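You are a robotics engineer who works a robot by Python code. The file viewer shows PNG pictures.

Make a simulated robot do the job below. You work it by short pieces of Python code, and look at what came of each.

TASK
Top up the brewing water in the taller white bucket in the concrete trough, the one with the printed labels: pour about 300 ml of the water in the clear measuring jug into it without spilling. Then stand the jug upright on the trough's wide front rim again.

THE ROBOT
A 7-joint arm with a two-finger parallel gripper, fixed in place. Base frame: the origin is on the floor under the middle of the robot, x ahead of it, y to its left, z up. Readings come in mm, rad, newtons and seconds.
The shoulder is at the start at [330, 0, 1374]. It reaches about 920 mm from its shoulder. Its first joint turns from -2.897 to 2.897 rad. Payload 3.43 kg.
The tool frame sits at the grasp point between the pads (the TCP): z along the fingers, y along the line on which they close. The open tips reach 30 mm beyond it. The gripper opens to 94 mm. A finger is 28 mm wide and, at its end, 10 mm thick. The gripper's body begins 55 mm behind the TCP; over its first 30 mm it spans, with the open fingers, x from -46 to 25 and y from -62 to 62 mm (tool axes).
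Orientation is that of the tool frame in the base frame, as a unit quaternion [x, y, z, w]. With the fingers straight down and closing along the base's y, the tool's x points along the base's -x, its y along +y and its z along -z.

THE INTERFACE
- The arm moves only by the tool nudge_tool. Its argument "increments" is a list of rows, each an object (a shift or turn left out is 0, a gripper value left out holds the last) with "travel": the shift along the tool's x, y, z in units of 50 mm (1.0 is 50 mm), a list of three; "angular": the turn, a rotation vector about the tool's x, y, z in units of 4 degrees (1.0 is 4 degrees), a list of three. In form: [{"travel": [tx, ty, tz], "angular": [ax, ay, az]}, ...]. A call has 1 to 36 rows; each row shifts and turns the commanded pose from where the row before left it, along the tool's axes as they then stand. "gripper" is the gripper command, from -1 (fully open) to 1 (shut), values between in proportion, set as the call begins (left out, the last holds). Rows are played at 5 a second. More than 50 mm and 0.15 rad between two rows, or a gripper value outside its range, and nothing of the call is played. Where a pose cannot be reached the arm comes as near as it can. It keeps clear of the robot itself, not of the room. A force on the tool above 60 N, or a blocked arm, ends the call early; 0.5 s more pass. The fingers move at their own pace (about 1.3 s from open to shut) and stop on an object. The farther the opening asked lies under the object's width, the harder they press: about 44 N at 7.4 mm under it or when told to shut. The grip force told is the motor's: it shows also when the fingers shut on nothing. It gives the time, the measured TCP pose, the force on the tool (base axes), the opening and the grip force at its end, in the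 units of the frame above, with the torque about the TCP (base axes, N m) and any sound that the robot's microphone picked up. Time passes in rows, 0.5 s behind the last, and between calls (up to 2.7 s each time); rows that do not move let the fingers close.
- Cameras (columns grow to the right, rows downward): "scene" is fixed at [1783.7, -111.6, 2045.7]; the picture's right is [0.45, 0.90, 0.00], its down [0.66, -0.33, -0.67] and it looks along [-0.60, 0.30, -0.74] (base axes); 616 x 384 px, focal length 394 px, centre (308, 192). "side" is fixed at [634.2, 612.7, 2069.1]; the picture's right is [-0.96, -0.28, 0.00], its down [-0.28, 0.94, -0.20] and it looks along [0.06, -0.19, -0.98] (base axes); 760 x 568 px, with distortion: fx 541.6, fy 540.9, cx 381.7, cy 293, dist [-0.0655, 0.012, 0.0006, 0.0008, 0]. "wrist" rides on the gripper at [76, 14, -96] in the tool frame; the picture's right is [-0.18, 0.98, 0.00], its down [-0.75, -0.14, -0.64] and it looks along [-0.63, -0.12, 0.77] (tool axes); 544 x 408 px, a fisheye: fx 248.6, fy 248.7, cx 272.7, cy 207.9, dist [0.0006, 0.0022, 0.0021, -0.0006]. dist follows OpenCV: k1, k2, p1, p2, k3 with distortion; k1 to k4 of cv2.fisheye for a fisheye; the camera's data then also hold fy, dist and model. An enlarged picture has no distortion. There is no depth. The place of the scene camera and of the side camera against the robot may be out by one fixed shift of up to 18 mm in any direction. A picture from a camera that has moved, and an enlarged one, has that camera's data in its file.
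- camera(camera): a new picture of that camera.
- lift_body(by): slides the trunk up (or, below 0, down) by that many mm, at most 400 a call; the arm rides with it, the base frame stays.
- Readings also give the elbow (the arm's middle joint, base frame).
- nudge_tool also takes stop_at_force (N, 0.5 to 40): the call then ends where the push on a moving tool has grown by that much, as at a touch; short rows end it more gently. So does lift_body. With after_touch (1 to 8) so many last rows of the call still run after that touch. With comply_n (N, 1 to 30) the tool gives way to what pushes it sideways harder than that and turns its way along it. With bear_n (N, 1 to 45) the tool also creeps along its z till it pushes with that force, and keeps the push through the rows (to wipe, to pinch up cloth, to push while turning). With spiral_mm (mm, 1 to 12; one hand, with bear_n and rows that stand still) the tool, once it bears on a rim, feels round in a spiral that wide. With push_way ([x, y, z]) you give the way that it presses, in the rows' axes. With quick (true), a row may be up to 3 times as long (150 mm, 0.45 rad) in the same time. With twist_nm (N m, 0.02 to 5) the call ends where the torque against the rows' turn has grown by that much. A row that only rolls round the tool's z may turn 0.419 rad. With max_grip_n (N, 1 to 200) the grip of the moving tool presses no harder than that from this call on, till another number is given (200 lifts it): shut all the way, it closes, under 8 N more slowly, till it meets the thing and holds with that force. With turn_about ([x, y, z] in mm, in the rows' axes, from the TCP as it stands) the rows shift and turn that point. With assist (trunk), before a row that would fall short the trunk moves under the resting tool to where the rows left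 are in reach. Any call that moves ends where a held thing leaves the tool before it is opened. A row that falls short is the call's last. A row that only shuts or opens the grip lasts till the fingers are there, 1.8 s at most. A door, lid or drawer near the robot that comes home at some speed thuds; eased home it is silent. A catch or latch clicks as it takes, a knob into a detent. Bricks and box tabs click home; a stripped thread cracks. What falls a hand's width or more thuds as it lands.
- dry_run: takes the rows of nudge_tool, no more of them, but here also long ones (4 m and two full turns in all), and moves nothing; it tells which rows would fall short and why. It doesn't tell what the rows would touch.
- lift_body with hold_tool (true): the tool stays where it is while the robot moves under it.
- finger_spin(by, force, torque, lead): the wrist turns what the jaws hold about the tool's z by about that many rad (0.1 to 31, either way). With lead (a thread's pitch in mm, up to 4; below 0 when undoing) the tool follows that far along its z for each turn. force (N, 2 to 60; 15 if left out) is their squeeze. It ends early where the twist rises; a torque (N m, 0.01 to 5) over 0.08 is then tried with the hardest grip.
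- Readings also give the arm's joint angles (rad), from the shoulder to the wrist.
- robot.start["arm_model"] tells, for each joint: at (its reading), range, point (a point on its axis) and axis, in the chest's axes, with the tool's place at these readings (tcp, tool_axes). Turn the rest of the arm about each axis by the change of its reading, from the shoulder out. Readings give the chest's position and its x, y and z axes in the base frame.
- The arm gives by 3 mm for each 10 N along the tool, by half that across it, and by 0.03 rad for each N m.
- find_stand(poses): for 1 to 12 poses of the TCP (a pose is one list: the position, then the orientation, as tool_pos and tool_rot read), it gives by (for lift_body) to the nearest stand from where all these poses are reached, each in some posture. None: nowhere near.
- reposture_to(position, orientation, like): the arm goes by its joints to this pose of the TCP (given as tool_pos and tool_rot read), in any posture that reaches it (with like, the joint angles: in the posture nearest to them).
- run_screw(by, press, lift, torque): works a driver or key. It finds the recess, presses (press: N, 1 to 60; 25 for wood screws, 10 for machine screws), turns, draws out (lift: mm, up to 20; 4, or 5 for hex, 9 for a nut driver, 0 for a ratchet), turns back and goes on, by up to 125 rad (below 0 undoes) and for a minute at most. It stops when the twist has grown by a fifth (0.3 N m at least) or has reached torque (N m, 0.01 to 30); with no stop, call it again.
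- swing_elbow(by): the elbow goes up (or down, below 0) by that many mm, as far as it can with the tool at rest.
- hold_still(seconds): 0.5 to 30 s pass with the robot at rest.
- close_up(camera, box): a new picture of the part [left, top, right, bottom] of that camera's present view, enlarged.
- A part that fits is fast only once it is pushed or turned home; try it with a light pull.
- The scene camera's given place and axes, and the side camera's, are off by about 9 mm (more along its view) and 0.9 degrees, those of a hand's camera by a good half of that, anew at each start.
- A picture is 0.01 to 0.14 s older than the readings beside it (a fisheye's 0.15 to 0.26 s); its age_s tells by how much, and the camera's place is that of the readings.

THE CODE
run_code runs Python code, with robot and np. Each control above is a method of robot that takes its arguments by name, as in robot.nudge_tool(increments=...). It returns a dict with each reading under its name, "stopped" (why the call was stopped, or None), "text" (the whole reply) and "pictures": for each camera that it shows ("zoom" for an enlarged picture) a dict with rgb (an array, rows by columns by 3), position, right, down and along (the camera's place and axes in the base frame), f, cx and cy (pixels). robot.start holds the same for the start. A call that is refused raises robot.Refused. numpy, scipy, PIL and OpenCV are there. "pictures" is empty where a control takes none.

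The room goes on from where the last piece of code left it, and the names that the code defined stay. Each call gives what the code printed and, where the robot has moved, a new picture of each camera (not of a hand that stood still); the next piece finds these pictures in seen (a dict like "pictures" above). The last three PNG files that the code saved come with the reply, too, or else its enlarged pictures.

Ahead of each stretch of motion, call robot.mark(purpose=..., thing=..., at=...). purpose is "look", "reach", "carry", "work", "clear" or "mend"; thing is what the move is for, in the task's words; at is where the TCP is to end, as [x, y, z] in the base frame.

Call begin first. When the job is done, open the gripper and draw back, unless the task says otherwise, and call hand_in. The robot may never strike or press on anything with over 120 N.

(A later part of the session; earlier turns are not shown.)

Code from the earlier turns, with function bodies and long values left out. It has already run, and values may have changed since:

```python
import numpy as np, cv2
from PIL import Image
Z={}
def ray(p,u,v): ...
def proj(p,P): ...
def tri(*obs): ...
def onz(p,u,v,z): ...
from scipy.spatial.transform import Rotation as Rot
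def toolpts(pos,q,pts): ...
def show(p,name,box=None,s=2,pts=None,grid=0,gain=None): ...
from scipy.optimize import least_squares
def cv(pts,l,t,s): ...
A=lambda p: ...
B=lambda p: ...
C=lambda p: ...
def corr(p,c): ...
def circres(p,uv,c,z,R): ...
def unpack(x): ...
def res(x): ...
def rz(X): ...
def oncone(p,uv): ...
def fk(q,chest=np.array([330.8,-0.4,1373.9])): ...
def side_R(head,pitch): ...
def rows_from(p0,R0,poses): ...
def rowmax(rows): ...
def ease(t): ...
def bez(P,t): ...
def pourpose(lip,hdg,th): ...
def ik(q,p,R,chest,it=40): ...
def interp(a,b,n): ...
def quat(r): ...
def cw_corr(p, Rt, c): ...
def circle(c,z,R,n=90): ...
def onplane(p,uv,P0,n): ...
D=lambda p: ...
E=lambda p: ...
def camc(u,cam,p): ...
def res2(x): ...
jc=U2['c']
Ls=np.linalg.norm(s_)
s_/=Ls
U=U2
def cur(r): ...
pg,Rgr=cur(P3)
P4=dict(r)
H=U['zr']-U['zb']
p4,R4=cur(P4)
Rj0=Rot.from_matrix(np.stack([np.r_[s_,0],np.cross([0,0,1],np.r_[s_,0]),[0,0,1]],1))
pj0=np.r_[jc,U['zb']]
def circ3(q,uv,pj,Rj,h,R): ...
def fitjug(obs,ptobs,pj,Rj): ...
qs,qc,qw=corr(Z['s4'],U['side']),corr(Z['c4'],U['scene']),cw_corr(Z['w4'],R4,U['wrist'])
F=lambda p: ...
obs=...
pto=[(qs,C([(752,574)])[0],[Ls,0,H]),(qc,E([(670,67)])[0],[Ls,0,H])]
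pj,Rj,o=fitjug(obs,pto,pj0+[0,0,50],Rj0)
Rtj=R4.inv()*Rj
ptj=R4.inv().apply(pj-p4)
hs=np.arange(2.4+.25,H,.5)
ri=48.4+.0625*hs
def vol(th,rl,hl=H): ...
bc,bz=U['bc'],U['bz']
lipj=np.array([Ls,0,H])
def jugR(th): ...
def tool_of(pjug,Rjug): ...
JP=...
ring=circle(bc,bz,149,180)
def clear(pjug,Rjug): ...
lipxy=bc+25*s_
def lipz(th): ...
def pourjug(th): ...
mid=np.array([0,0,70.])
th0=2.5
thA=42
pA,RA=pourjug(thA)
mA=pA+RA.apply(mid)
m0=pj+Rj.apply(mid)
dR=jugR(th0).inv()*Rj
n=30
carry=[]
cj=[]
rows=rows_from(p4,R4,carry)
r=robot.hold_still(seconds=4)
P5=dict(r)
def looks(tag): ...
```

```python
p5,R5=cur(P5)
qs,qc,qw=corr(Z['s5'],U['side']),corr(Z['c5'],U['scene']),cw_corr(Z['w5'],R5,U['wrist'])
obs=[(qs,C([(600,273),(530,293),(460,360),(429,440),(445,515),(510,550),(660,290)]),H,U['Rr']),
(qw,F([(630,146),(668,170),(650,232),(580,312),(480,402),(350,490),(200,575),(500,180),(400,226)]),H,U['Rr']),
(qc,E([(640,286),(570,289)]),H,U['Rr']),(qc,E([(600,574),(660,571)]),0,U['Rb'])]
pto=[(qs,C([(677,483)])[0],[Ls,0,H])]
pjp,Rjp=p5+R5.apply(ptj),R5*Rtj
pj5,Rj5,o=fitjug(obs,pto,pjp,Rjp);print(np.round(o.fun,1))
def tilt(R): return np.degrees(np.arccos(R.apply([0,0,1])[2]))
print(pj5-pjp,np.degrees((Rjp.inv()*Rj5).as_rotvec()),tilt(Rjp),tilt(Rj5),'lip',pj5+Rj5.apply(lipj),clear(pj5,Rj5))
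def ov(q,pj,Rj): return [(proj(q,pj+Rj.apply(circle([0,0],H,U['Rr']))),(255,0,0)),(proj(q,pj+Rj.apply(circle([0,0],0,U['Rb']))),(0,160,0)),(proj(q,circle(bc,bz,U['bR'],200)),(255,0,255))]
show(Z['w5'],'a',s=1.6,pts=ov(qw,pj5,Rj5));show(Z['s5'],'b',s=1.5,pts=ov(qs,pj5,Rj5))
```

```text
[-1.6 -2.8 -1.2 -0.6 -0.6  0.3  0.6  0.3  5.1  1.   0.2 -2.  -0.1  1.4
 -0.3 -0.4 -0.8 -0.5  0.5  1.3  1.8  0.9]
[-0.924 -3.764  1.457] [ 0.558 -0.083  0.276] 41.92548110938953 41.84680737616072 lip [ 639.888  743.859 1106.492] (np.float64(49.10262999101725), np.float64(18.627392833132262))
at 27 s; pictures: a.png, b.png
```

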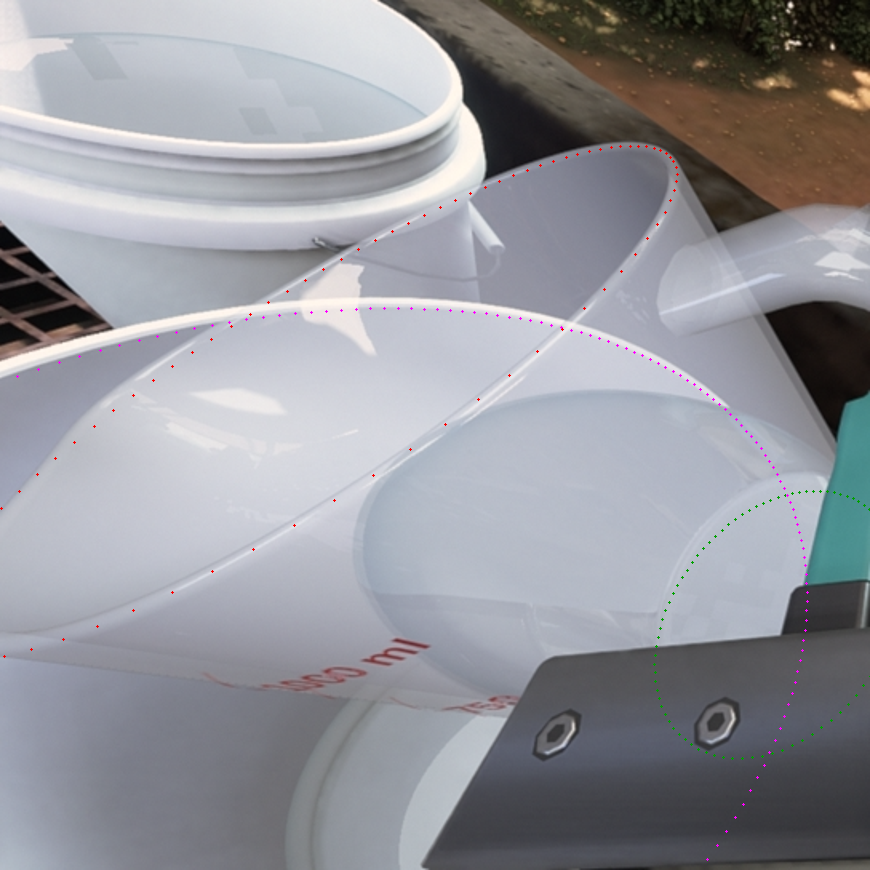

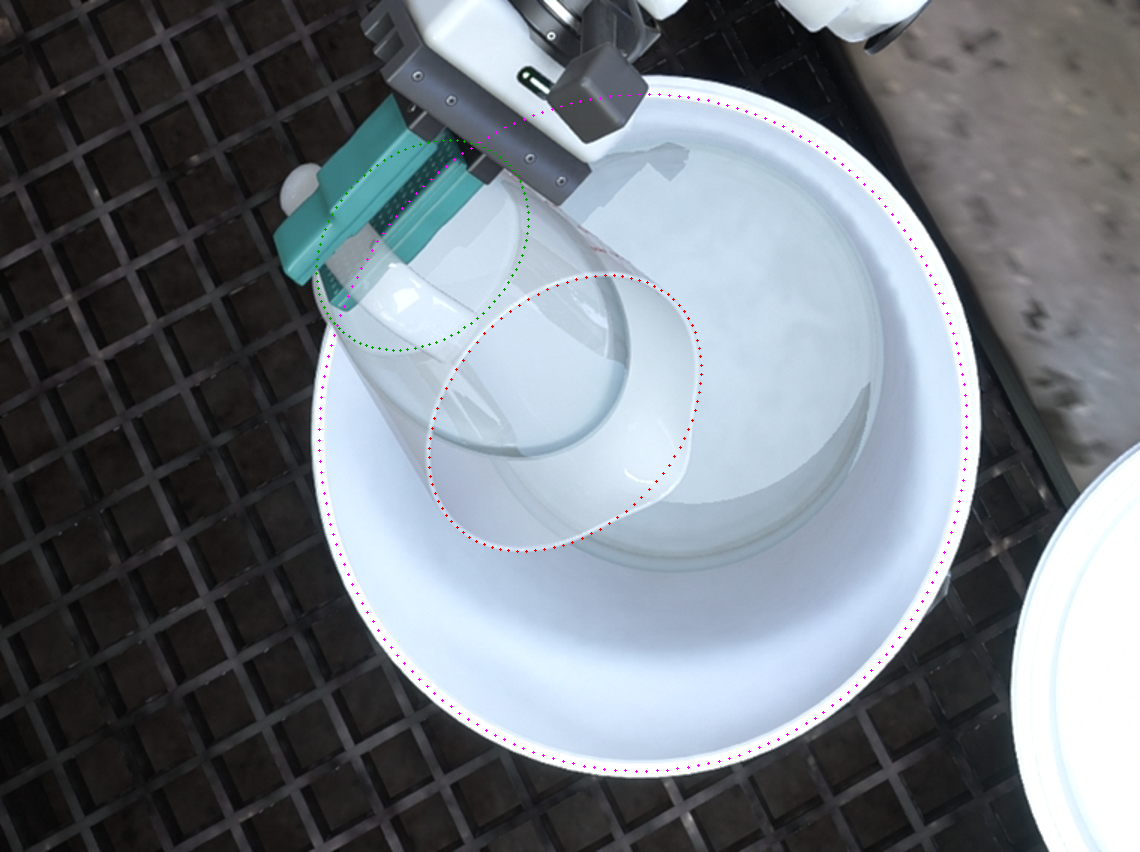

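```python
ths=[42.7,44.2,46,47.8,49.4,50.8,52]+list(np.linspace(52.9,66.2,18))+[66.7,67]
pp=[tool_of(*pourjug(t)) for t in ths]
rows=rows_from(*carry[-1],pp);print(len(rows),rowmax(rows))
robot.mark(purpose='work',thing='pour about 300 ml from the jug into the taller white bucket',at=pp[-1][0].tolist())
r=robot.nudge_tool(increments=rows);print(r['text'],pp[-1][0],pp[-1][1].as_quat());cmd=pp[-1]
Image.fromarray(r['pictures']['wrist']['rgb']).save('w_pour.png');Pp=r
for k in range(2):
    r=robot.hold_still(seconds=2);print(r['time'],r['mean force'],r['torque'])
last=r;P6=dict(r);looks('6')
```

```text
27 (np.float64(2.825176417861545), np.float64(0.031415926535897955))
time: 32.9
tool_pos: [745.3, 695.3, 1182.9]
tool_rot: [0.357, 0.643, 0.677, 0.016]
ft_force: [-0.5, -0.3, -4.1]
torque: [-0.07, -0.07, 0.0]
finger_gap: 12.2
finger_force: 44.4
joint angles: [-1.007, 0.747, -0.232, 1.087, -0.344, -0.374, 2.546]
elbow: [470.9, 237.3, 1125.1]
joints allow a turn about the tool's z of: [2.618, -5.411]
trunk travel left (down, up): [-569.0, 41.0]
chest position: [329.6, 0.6, 1372.2]
chest axes: [[1.0, 0.0, -0.0002], [0.0, 1.0, -0.0002], [0.0002, 0.0002, 1.0]] [ 747.152  695.46  1182.258] [0.358 0.645 0.675 0.015]
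Traceback (most recent call last):
  File "code22", line 6, in <module>
    Image.fromarray(r['pictures']['wrist']['rgb']).save('w_pour.png');Pp=r
                    ~~~~~~~~~~~~~^^^^^^^^^
KeyError: 'wrist'
at 33 s; pictures: scene, wrist, side
```

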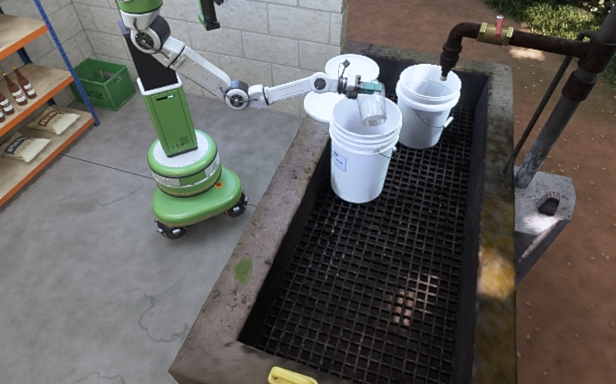

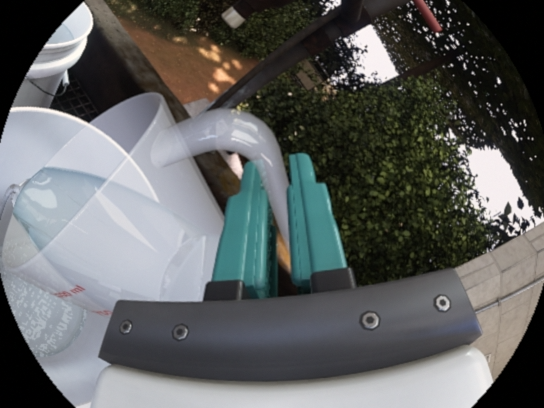

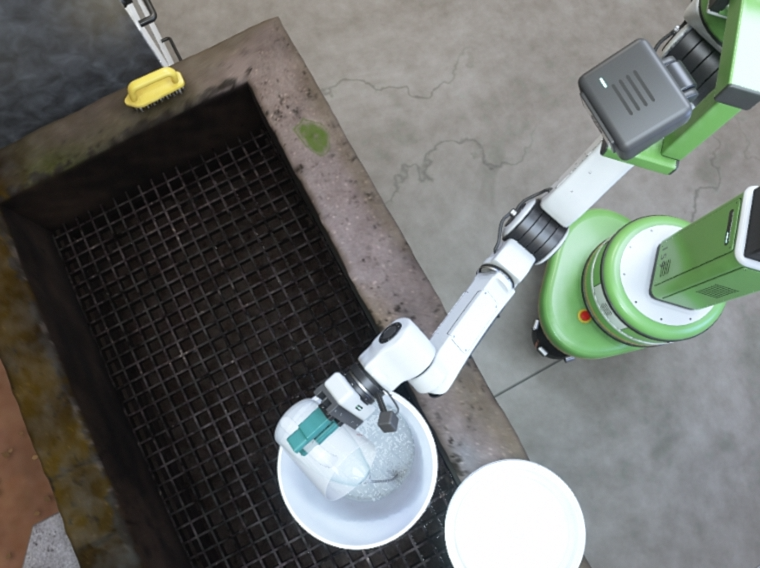

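```python
for k in range(2):
    r=robot.hold_still(seconds=2);print(r['time'],r['mean force'],r['torque'])
last=r;P6=dict(r);looks('6')
```

```text
34.9 [-0.03, 0.1, -4.09] [-0.06, -0.06, 0.02]
36.9 [-0.12, 0.23, -3.48] [-0.06, 0.0, 0.05]
at 37 s; pictures: scene, wrist, side, a.png, b.png, c.png
```

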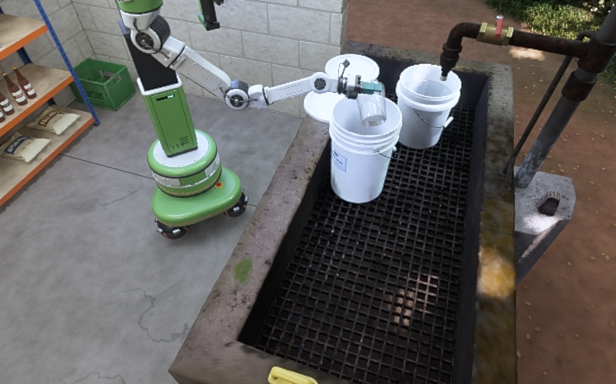

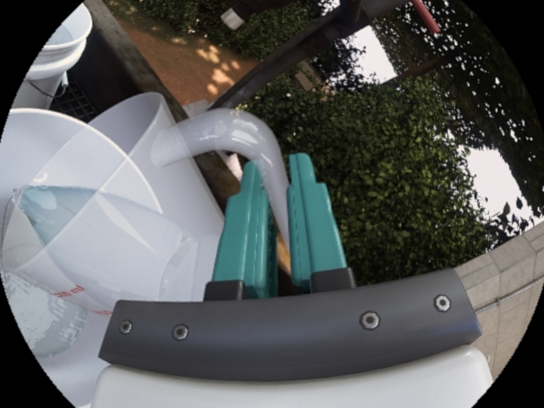

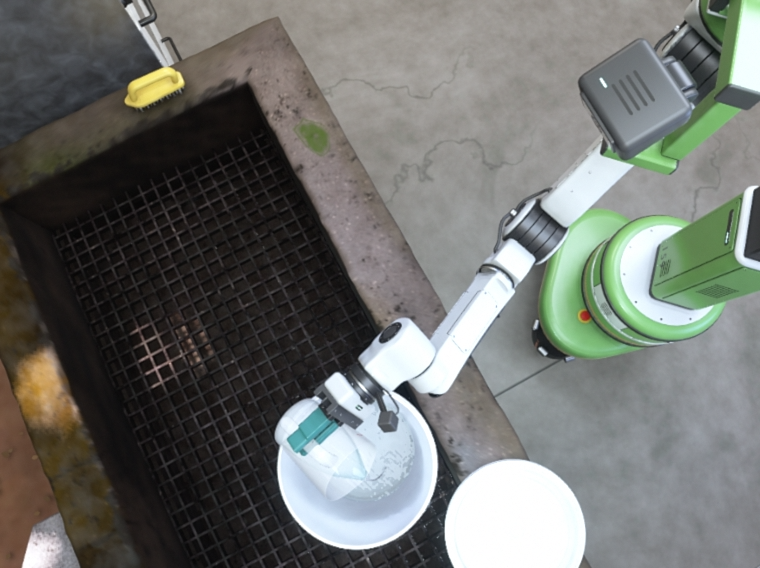

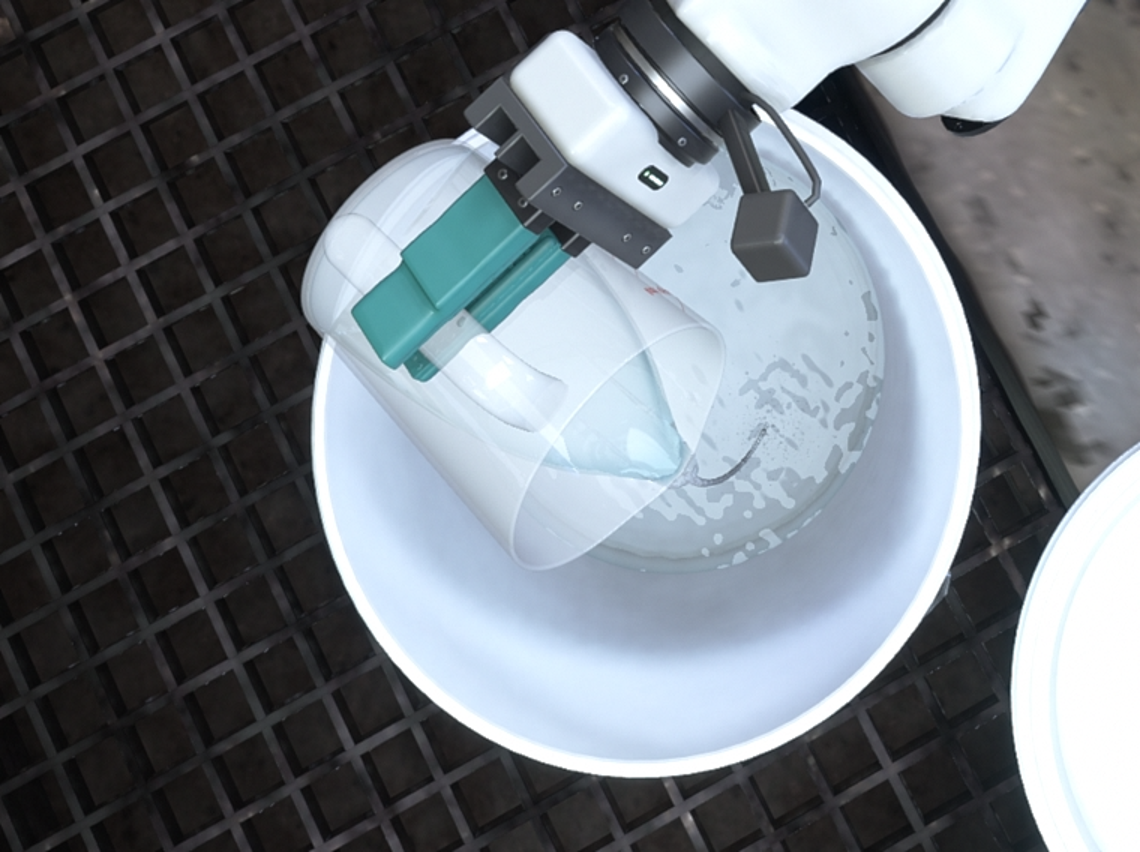

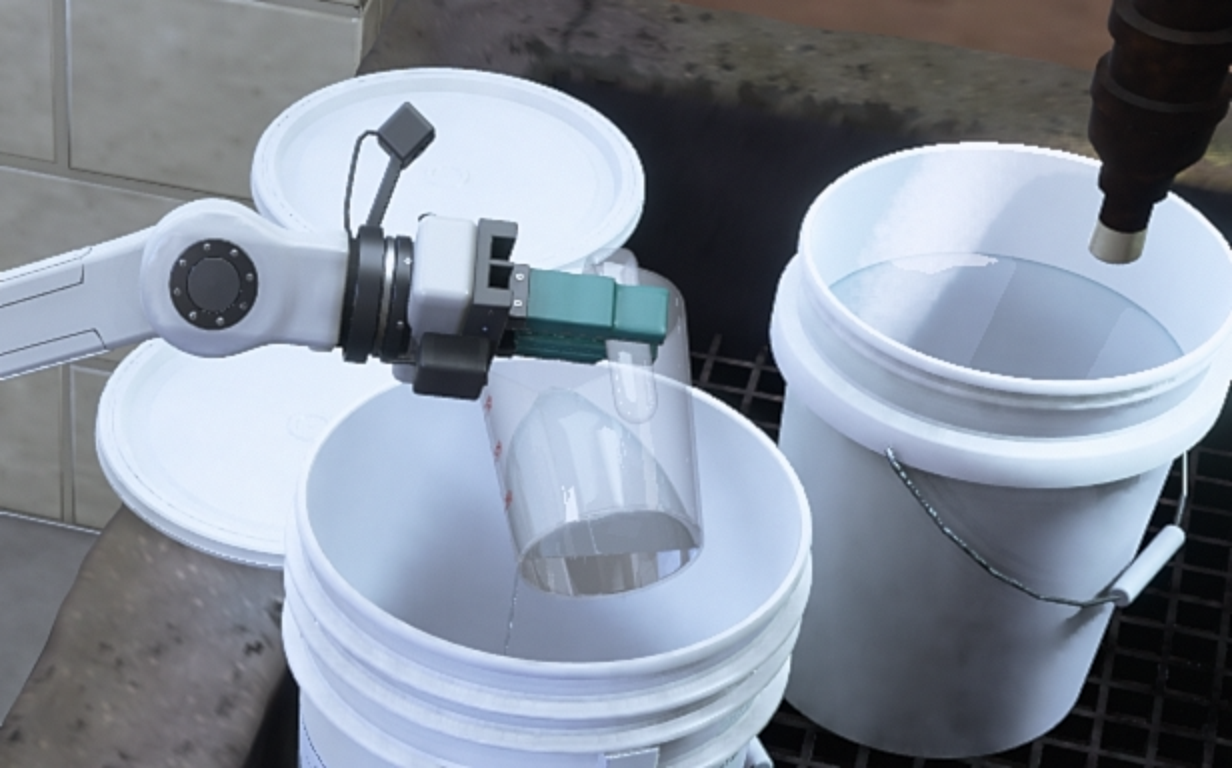

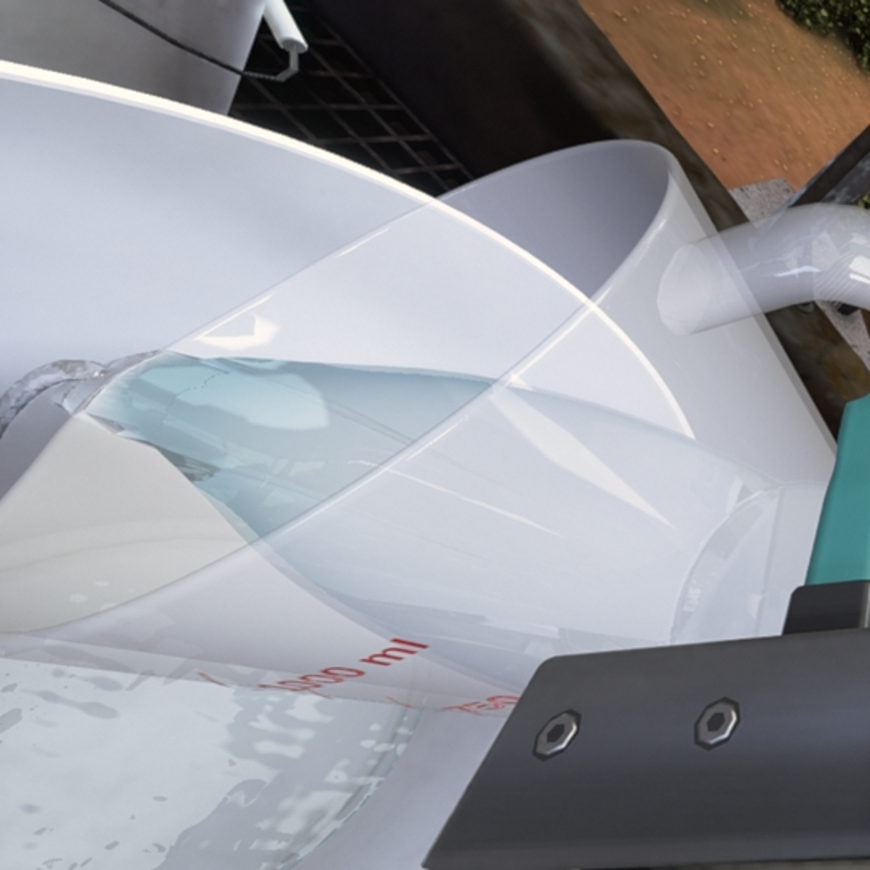

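```python
from scipy.optimize import brentq
p6,R6=cur(P6)
qs,qc,qw=corr(Z['s6'],U['side']),corr(Z['c6'],U['scene']),cw_corr(Z['w6'],R6,U['wrist'])
obs=[(qs,C([(690,324),(620,365),(550,447),(515,520),(520,562),(560,564),(722,345)]),H,U['Rr']),
(qs,C([(303,290),(330,225),(385,168),(440,141)]),0,U['Rb']),
(qw,F([(630,143),(668,168),(650,232),(580,312),(480,400),(350,488),(200,573),(500,178),(400,220)]),H,U['Rr']),
(qc,E([(600,597),(660,587),(540,587),(700,545)]),0,U['Rb'])]
pjp,Rjp=p6+R6.apply(ptj),R6*Rtj
pj6,Rj6,o=fitjug(obs,[(qs,C([(690,470)])[0],[Ls,0,H])],pjp,Rjp);print(np.round(o.fun,1))
print(pj6-pjp,np.degrees((Rjp.inv()*Rj6).as_rotvec()),tilt(Rjp),tilt(Rj6))
def cone_hits(q,uv,pj,Rj):
    o,d=ray(q,*uv);o=Rj.inv().apply(o-pj);d=Rj.inv().apply(d)
    a=d[0]**2+d[1]**2-(.0625*d[2])**2;r0=48.4+.0625*o[2]
    b=2*(o[0]*d[0]+o[1]*d[1]-r0*.0625*d[2]);c=o[0]**2+o[1]**2-r0**2;D_=b*b-4*a*c
    return [] if D_<0 else [o+d*t for t in((-b-np.sqrt(D_))/2/a,(-b+np.sqrt(D_))/2/a)]
def rl_of(X,Rj):
    up=Rj.inv().apply([0,0,1]);return (up@X-up[2]*H)/up[0]
def report(q,uvs,pj,Rj,which):
    for uv in uvs:
        hh=cone_hits(q,uv,pj,Rj)
        if hh: X=hh[which];print('  ',np.round(X),round(rl_of(X,Rj),1),round(vol(tilt(Rj),rl_of(X,Rj))))
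print('far');report(qw,F([(400,368),(500,383),(600,408),(700,442)]),pj6,Rj6,1)
print('near');report(qw,F([(260,545),(330,597),(400,640),(470,675)]),pj6,Rj6,1)
print('bottom')
for uv in E([(535,560),(600,556),(685,548)]):
    X=Rj6.inv().apply(onplane(qc,uv,pj6+Rj6.apply([0,0,2.4]),Rj6.apply([0,0,1]))-pj6);print('  ',np.round(X),round(rl_of(X,Rj6),1),round(vol(tilt(Rj6),rl_of(X,Rj6))))
show(Z['w6'],'a',s=1.6,gain=(120,2))
```

```text
[-3.9 -4.4 -3.  -2.1  0.9  2.4  2.8 -1.2 -1.6 -1.  -0.3  0.1  5.4  0.6
  0.  -1.2  0.6  1.  -0.2 -3.2 -0.4  2.2 -2.5 -0.8 -0.8 -0.5]
[ 0.048 -1.82   0.823] [ 0.011 -0.126  2.245] 67.0698727300155 66.94444081424156
far
   [ 49. -26. 118.] 60.7 205
   [ 42. -35. 100.] 61.3 200
   [ 32. -43.  75.] 61.5 197
   [ 17. -48.  43.] 60.8 205
near
   [ 50.  25. 115.] 60.6 206
   [ 45.  31. 102.] 61.1 201
   [39. 37. 88.] 60.7 206
   [32. 42. 75.] 59.3 221
bottom
   [ 8. 39.  2.] 66.0 155
   [6. 3. 2.] 65.4 160
   [  0. -43.   2.] 61.5 197
at 37 s; pictures: a.png
```

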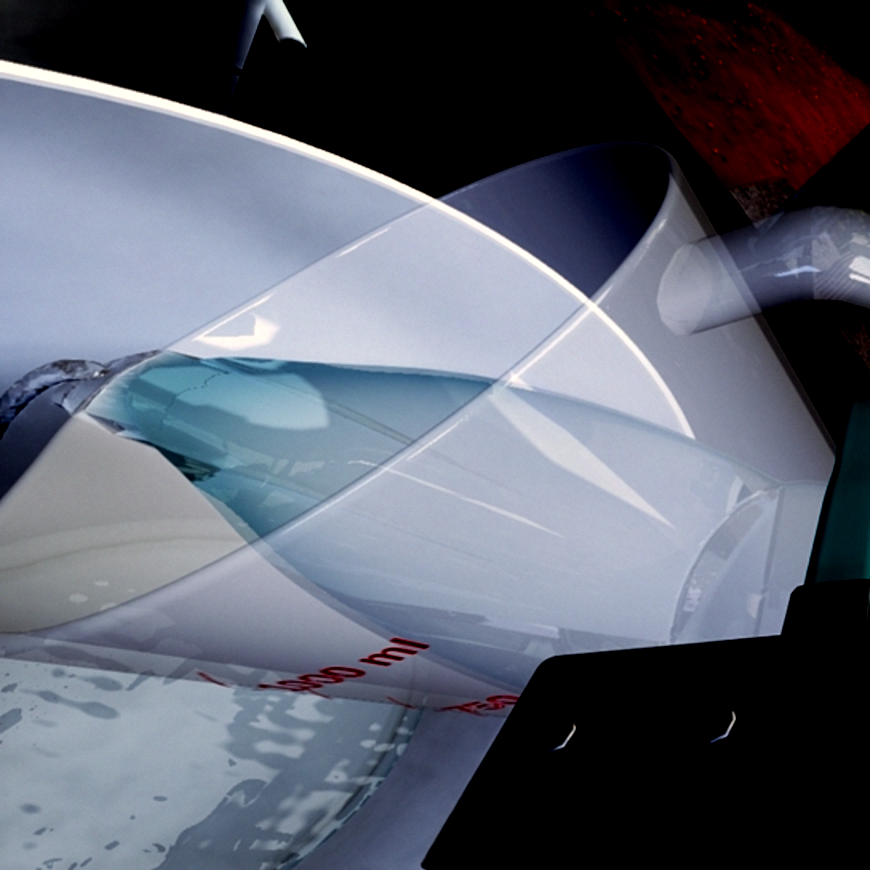

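```python
from scipy.interpolate import RegularGridInterpolator
TH=np.arange(36,84.1,1.);VV=np.arange(20,421,5.)
RLg=np.linspace(10,110,201)
tab=np.array([np.interp(VV,[vol(t,x) for x in RLg[::-1]],RLg[::-1]) for t in TH])
RL=RegularGridInterpolator((TH,VV),tab,bounds_error=False,fill_value=None)
def sim(ts,ths_,k,rl0,T,V0=406,pw=2.5,t0=27.2):
    V=V0;out=[];dt=.05
    for t in np.arange(t0,T,dt):
        th=np.interp(t-.26,ts,ths_);h=max(0,(rl0-float(RL((th,V))))*np.sin(np.radians(th)))
        V-=k*(h/10)**pw*dt;out.append((t+dt,V))
    return np.array(out)
ts1=27.2+.2*np.arange(len(ths)+1)*(5.2/5.4);th1=[42]+list(ths)
def mean_in(o,a,b): return o[(o[:,0]>a)&(o[:,0]<=b),1].mean()
plan=[67.6,68.6,69.7,70.8,71.6,72]
for rl0 in(70,67):
  for k in(15,25,40):
    o=sim(np.r_[ts1,36.9+.2*np.arange(len(plan)+1)],th1+[67]+plan,k,rl0,46)
    print(rl0,k,round(406-mean_in(o,32.9,34.9)),round(406-mean_in(o,34.9,36.9)),'|',[round(406-np.interp(t,*o.T)) for t in(36.9,38.4,39.4,40.4,41.4,42.4,44,46)])
```

```text
70 15 144 187 | [200, 232, 259, 276, 287, 296, 306, 314]
70 25 178 215 | [226, 257, 283, 298, 307, 314, 321, 326]
70 40 204 235 | [243, 275, 300, 313, 320, 325, 330, 334]
67 15 114 155 | [168, 199, 226, 244, 256, 266, 277, 286]
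67 25 145 183 | [193, 225, 252, 268, 279, 286, 294, 301]
67 40 171 203 | [212, 244, 271, 285, 294, 299, 305, 310]
at 37 s; pictures: none, as the robot has not moved
```

```python
pp=[tool_of(*pourjug(t)) for t in plan]
rows=rows_from(*cmd,pp)
robot.mark(purpose='work',thing='pour about 300 ml from the jug into the taller white bucket',at=pp[-1][0].tolist())
r=robot.nudge_tool(increments=rows);print(r['time'],r['tool_pos'],r['ft_force'],r['stopped']);cmd=pp[-1]
r=robot.hold_still(seconds=2);print(r['time'],r['mean force'],r['torque'],(5.625+r['mean force'][2])/9.81*1000)
last=r;P7=dict(r);looks('7');p7,R7=cur(P7);print(tilt(R7*Rtj))
```

```text
39.1 [735.7, 699.4, 1182.7] [-0.7, 0.6, -2.8] None
41.1 [0.18, 0.08, -3.04] [-0.01, 0.01, 0.0] 263.50662589194695
71.93041226264315
at 41 s; pictures: scene, wrist, side, a.png, b.png, c.png
```

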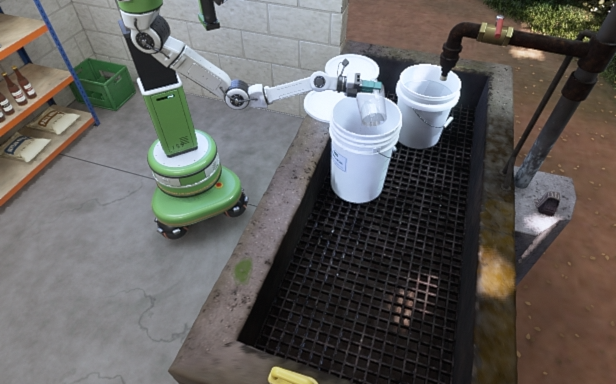

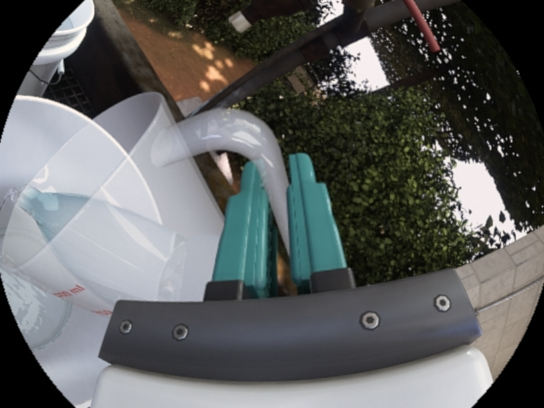

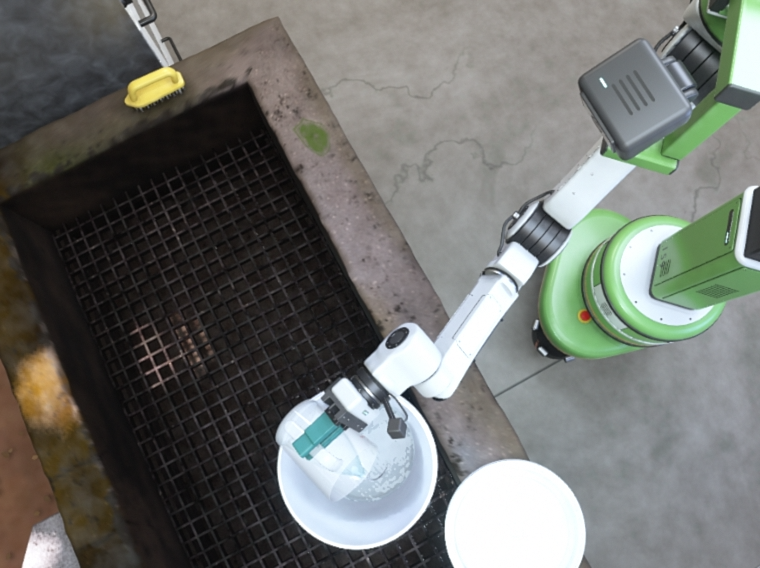

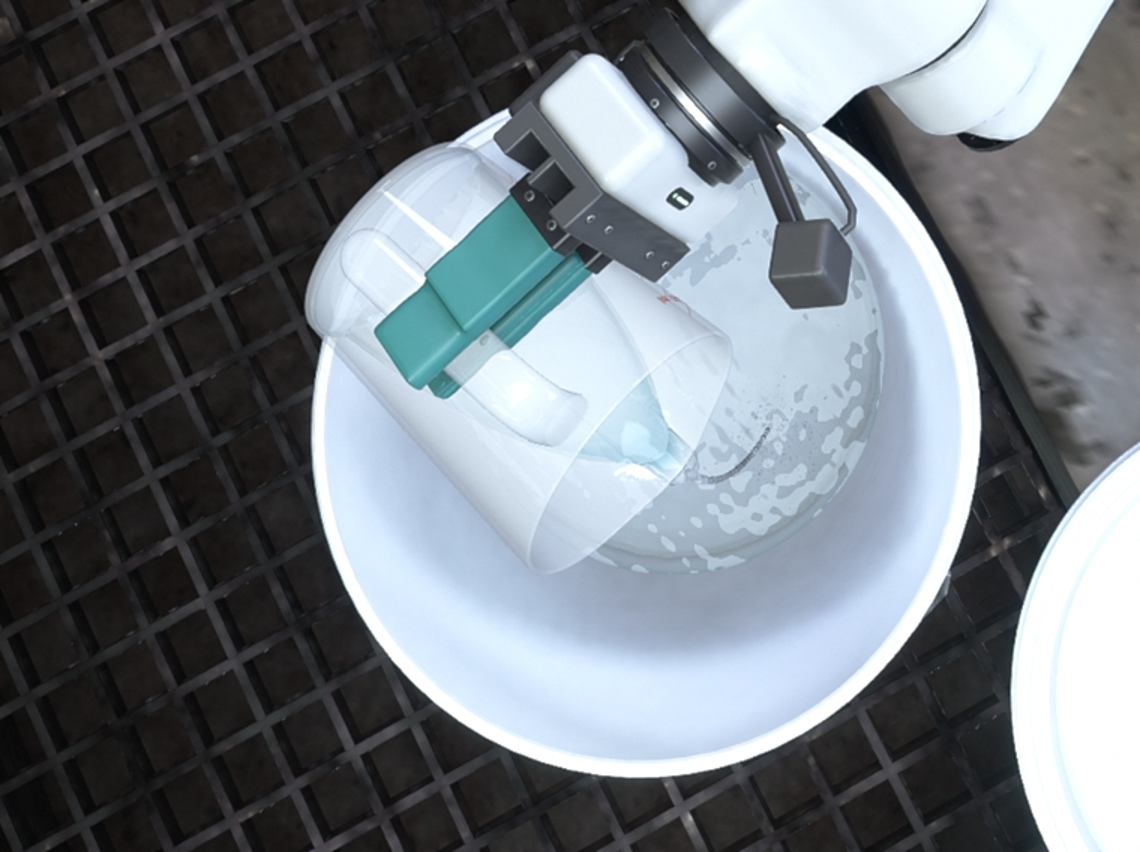

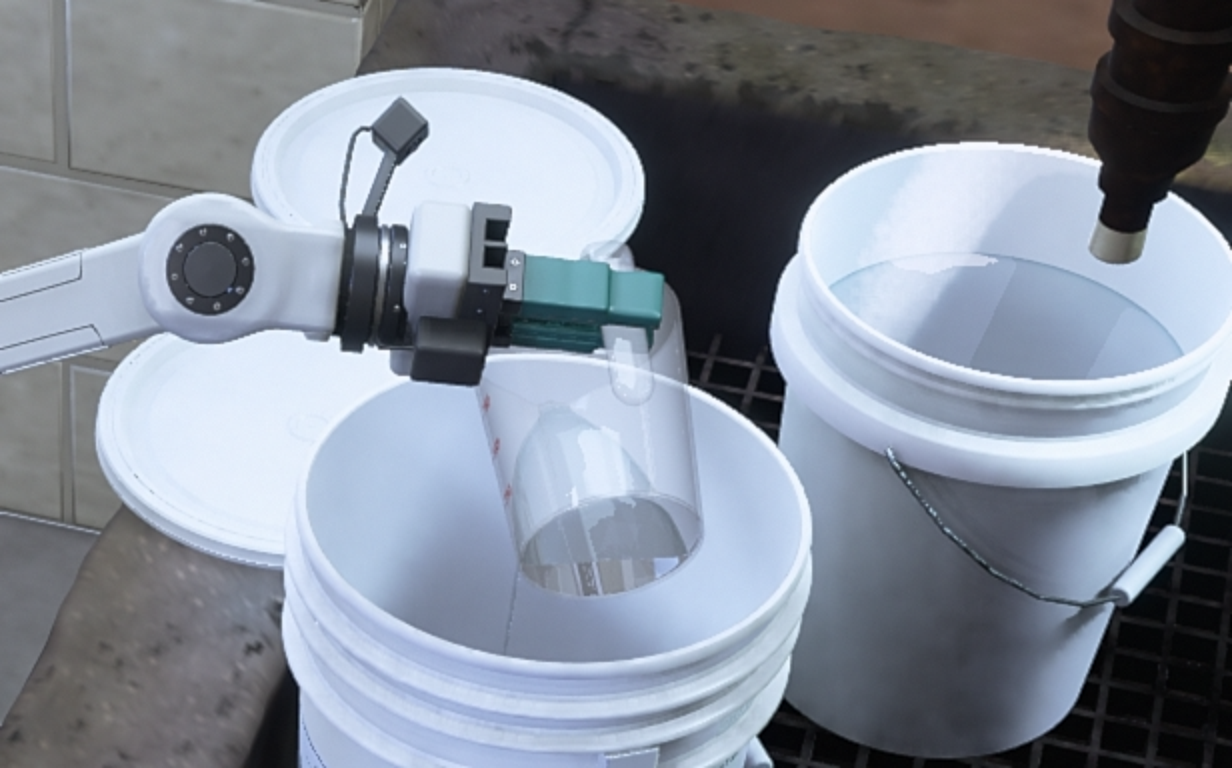

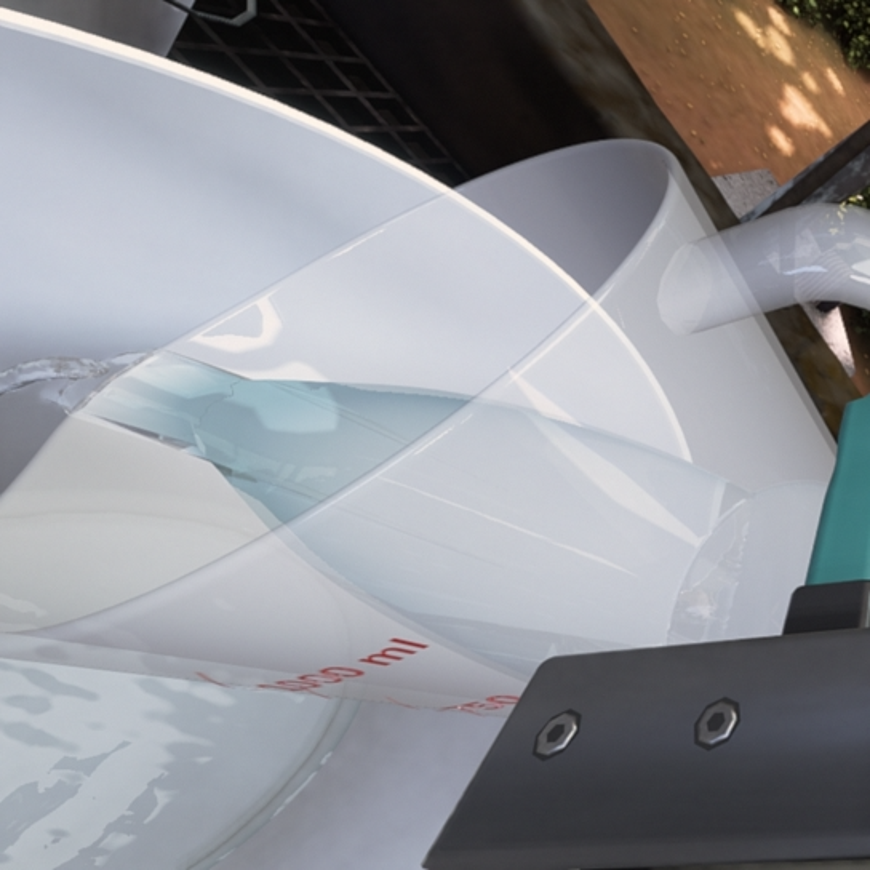

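```python
qs,qc,qw=corr(Z['s7'],U['side']),corr(Z['c7'],U['scene']),cw_corr(Z['w7'],R7,U['wrist'])
Rtj6=R6.inv()*Rj6;ptj6=R6.inv().apply(pj6-p6)
for nm,(a,b) in dict(hang=(ptj,Rtj),fit6=(ptj6,Rtj6)).items():
    pj7,Rj7=p7+R7.apply(a),R7*b;print(nm,tilt(Rj7))
    print('far');report(qw,F([(400,389),(500,403),(600,432),(700,468)]),pj7,Rj7,1)
    print('near');report(qw,F([(290,535),(350,585),(420,630),(490,668)]),pj7,Rj7,1)
    print('bottom')
    for uv in E([(540,567),(610,562),(675,558)]):
        X=Rj7.inv().apply(onplane(qc,uv,pj7+Rj7.apply([0,0,2.4]),Rj7.apply([0,0,1]))-pj7);print('  ',np.round(X),round(rl_of(X,Rj7),1),round(vol(tilt(Rj7),rl_of(X,Rj7))))
for rl0 in(70,67,65):
  for k in(15,25,40,60):
    o=sim(np.r_[ts1,37.4+.2*np.arange(len(plan)+1)],th1+[67]+plan,k,rl0,48)
    print(rl0,k,round(406-mean_in(o,32.9,34.9)),round(406-mean_in(o,34.9,36.9)),round(406-mean_in(o,39.1,41.1)),'|',[round(406-np.interp(t,*o.T)) for t in(36.9,41.1,42,43,44,45,46,48)])
```

```text
hang 71.93041226264315
far
   [ 52. -20. 114.] 61.2 119
   [ 46. -30.  95.] 61.0 120
   [ 37. -37.  68.] 61.5 116
   [ 25. -44.  31.] 61.0 121
near
   [ 50.  23. 112.] 60.5 125
   [46. 30. 99.] 60.1 129
   [40. 36. 84.] 59.1 138
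   [32. 42. 68.] 56.8 161
bottom
   [17. 37.  2.] 63.3 101
   [16. -2.  2.] 62.1 111
   [ 16. -38.   2.] 61.6 116
fit6 71.80500137117808
far
   [ 51. -23. 115.] 60.8 124
   [ 44. -32.  96.] 60.6 126
   [ 35. -39.  69.] 60.9 123
   [ 23. -45.  32.] 60.3 129
near
   [ 52.  20. 112.] 61.1 121
   [48. 27. 99.] 61.1 122
   [43. 33. 84.] 60.8 125
   [36. 38. 68.] 59.5 136
bottom
   [19. 34.  2.] 64.3 95
   [17. -4.  2.] 63.1 105
   [ 15. -40.   2.] 62.5 109
70 15 144 187 262 | [200, 279, 289, 297, 303, 308, 312, 318]
70 25 178 215 286 | [226, 301, 308, 314, 319, 322, 325, 329]
70 40 204 235 302 | [243, 315, 321, 325, 328, 331, 333, 336]
70 60 223 248 313 | [254, 324, 328, 332, 334, 336, 338, 340]
67 15 114 155 230 | [168, 248, 258, 267, 274, 280, 284, 291]
67 25 145 183 255 | [193, 271, 280, 287, 292, 296, 300, 304]
67 40 171 203 273 | [212, 288, 295, 300, 304, 307, 309, 313]
67 60 190 217 286 | [224, 298, 304, 308, 311, 314, 315, 318]
65 15 95 133 207 | [146, 225, 236, 245, 253, 259, 264, 271]
65 25 123 160 233 | [171, 250, 259, 267, 272, 277, 281, 286]
65 40 148 181 252 | [190, 267, 275, 281, 286, 289, 292, 296]
65 60 168 196 266 | [203, 279, 286, 290, 294, 296, 298, 301]
at 41 s; pictures: none, as the robot has not moved
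```

```python
r=robot.hold_still(seconds=2);print(r['time'],r['mean force'],(5.625+r['mean force'][2])/9.81*1000)
back=[70.5,67.5,63.5,59,54.5,50,46.5,44,42.5,42]
pp=[tool_of(*pourjug(t)) for t in back]
rows=rows_from(*cmd,pp);print(rowmax(rows))
robot.mark(purpose='work',thing='end the pour: tilt the jug back over the bucket',at=pp[-1][0].tolist())
r=robot.nudge_tool(increments=rows);print(r['time'],r['tool_pos'],r['ft_force'],r['stopped']);cmd=pp[-1]
r=robot.hold_still(seconds=4);print(r['text'],(5.625+r['mean force'][2])/9.81*1000)
last=r;P8=dict(r);looks('8');p8,R8=cur(P8)
```

```text
43.1 [0.06, -0.13, -2.58] 310.3975535168195
(np.float64(9.210059694766667), np.float64(0.07853981633974491))
45.5 [784.6, 678.5, 1171.4] [0.1, 0.6, -2.3] None
time: 49.5
tool_pos: [784.7, 678.9, 1171.4]
tool_rot: [0.484, 0.579, 0.64, -0.143]
ft_force: [0.6, 0.1, -2.6]
mean force: [0.1, -0.01, -2.49]
torque: [-0.11, -0.13, -0.03]
finger_gap: 12.3
finger_force: 43.7
joint angles: [-0.915, 0.773, -0.258, 1.105, 0.04, -0.429, 2.628]
elbow: [495.5, 231.7, 1132.8]
trunk travel left (down, up): [-569.0, 41.0]
chest position: [331.5, -0.8, 1373.4]
chest axes: [[1.0, 0.0, -0.0002], [0.0, 1.0, -0.0002], [0.0002, 0.0002, 1.0]] 319.57186544342505
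at 49 s; pictures: scene, wrist, side, a.png, b.png, c.png
```

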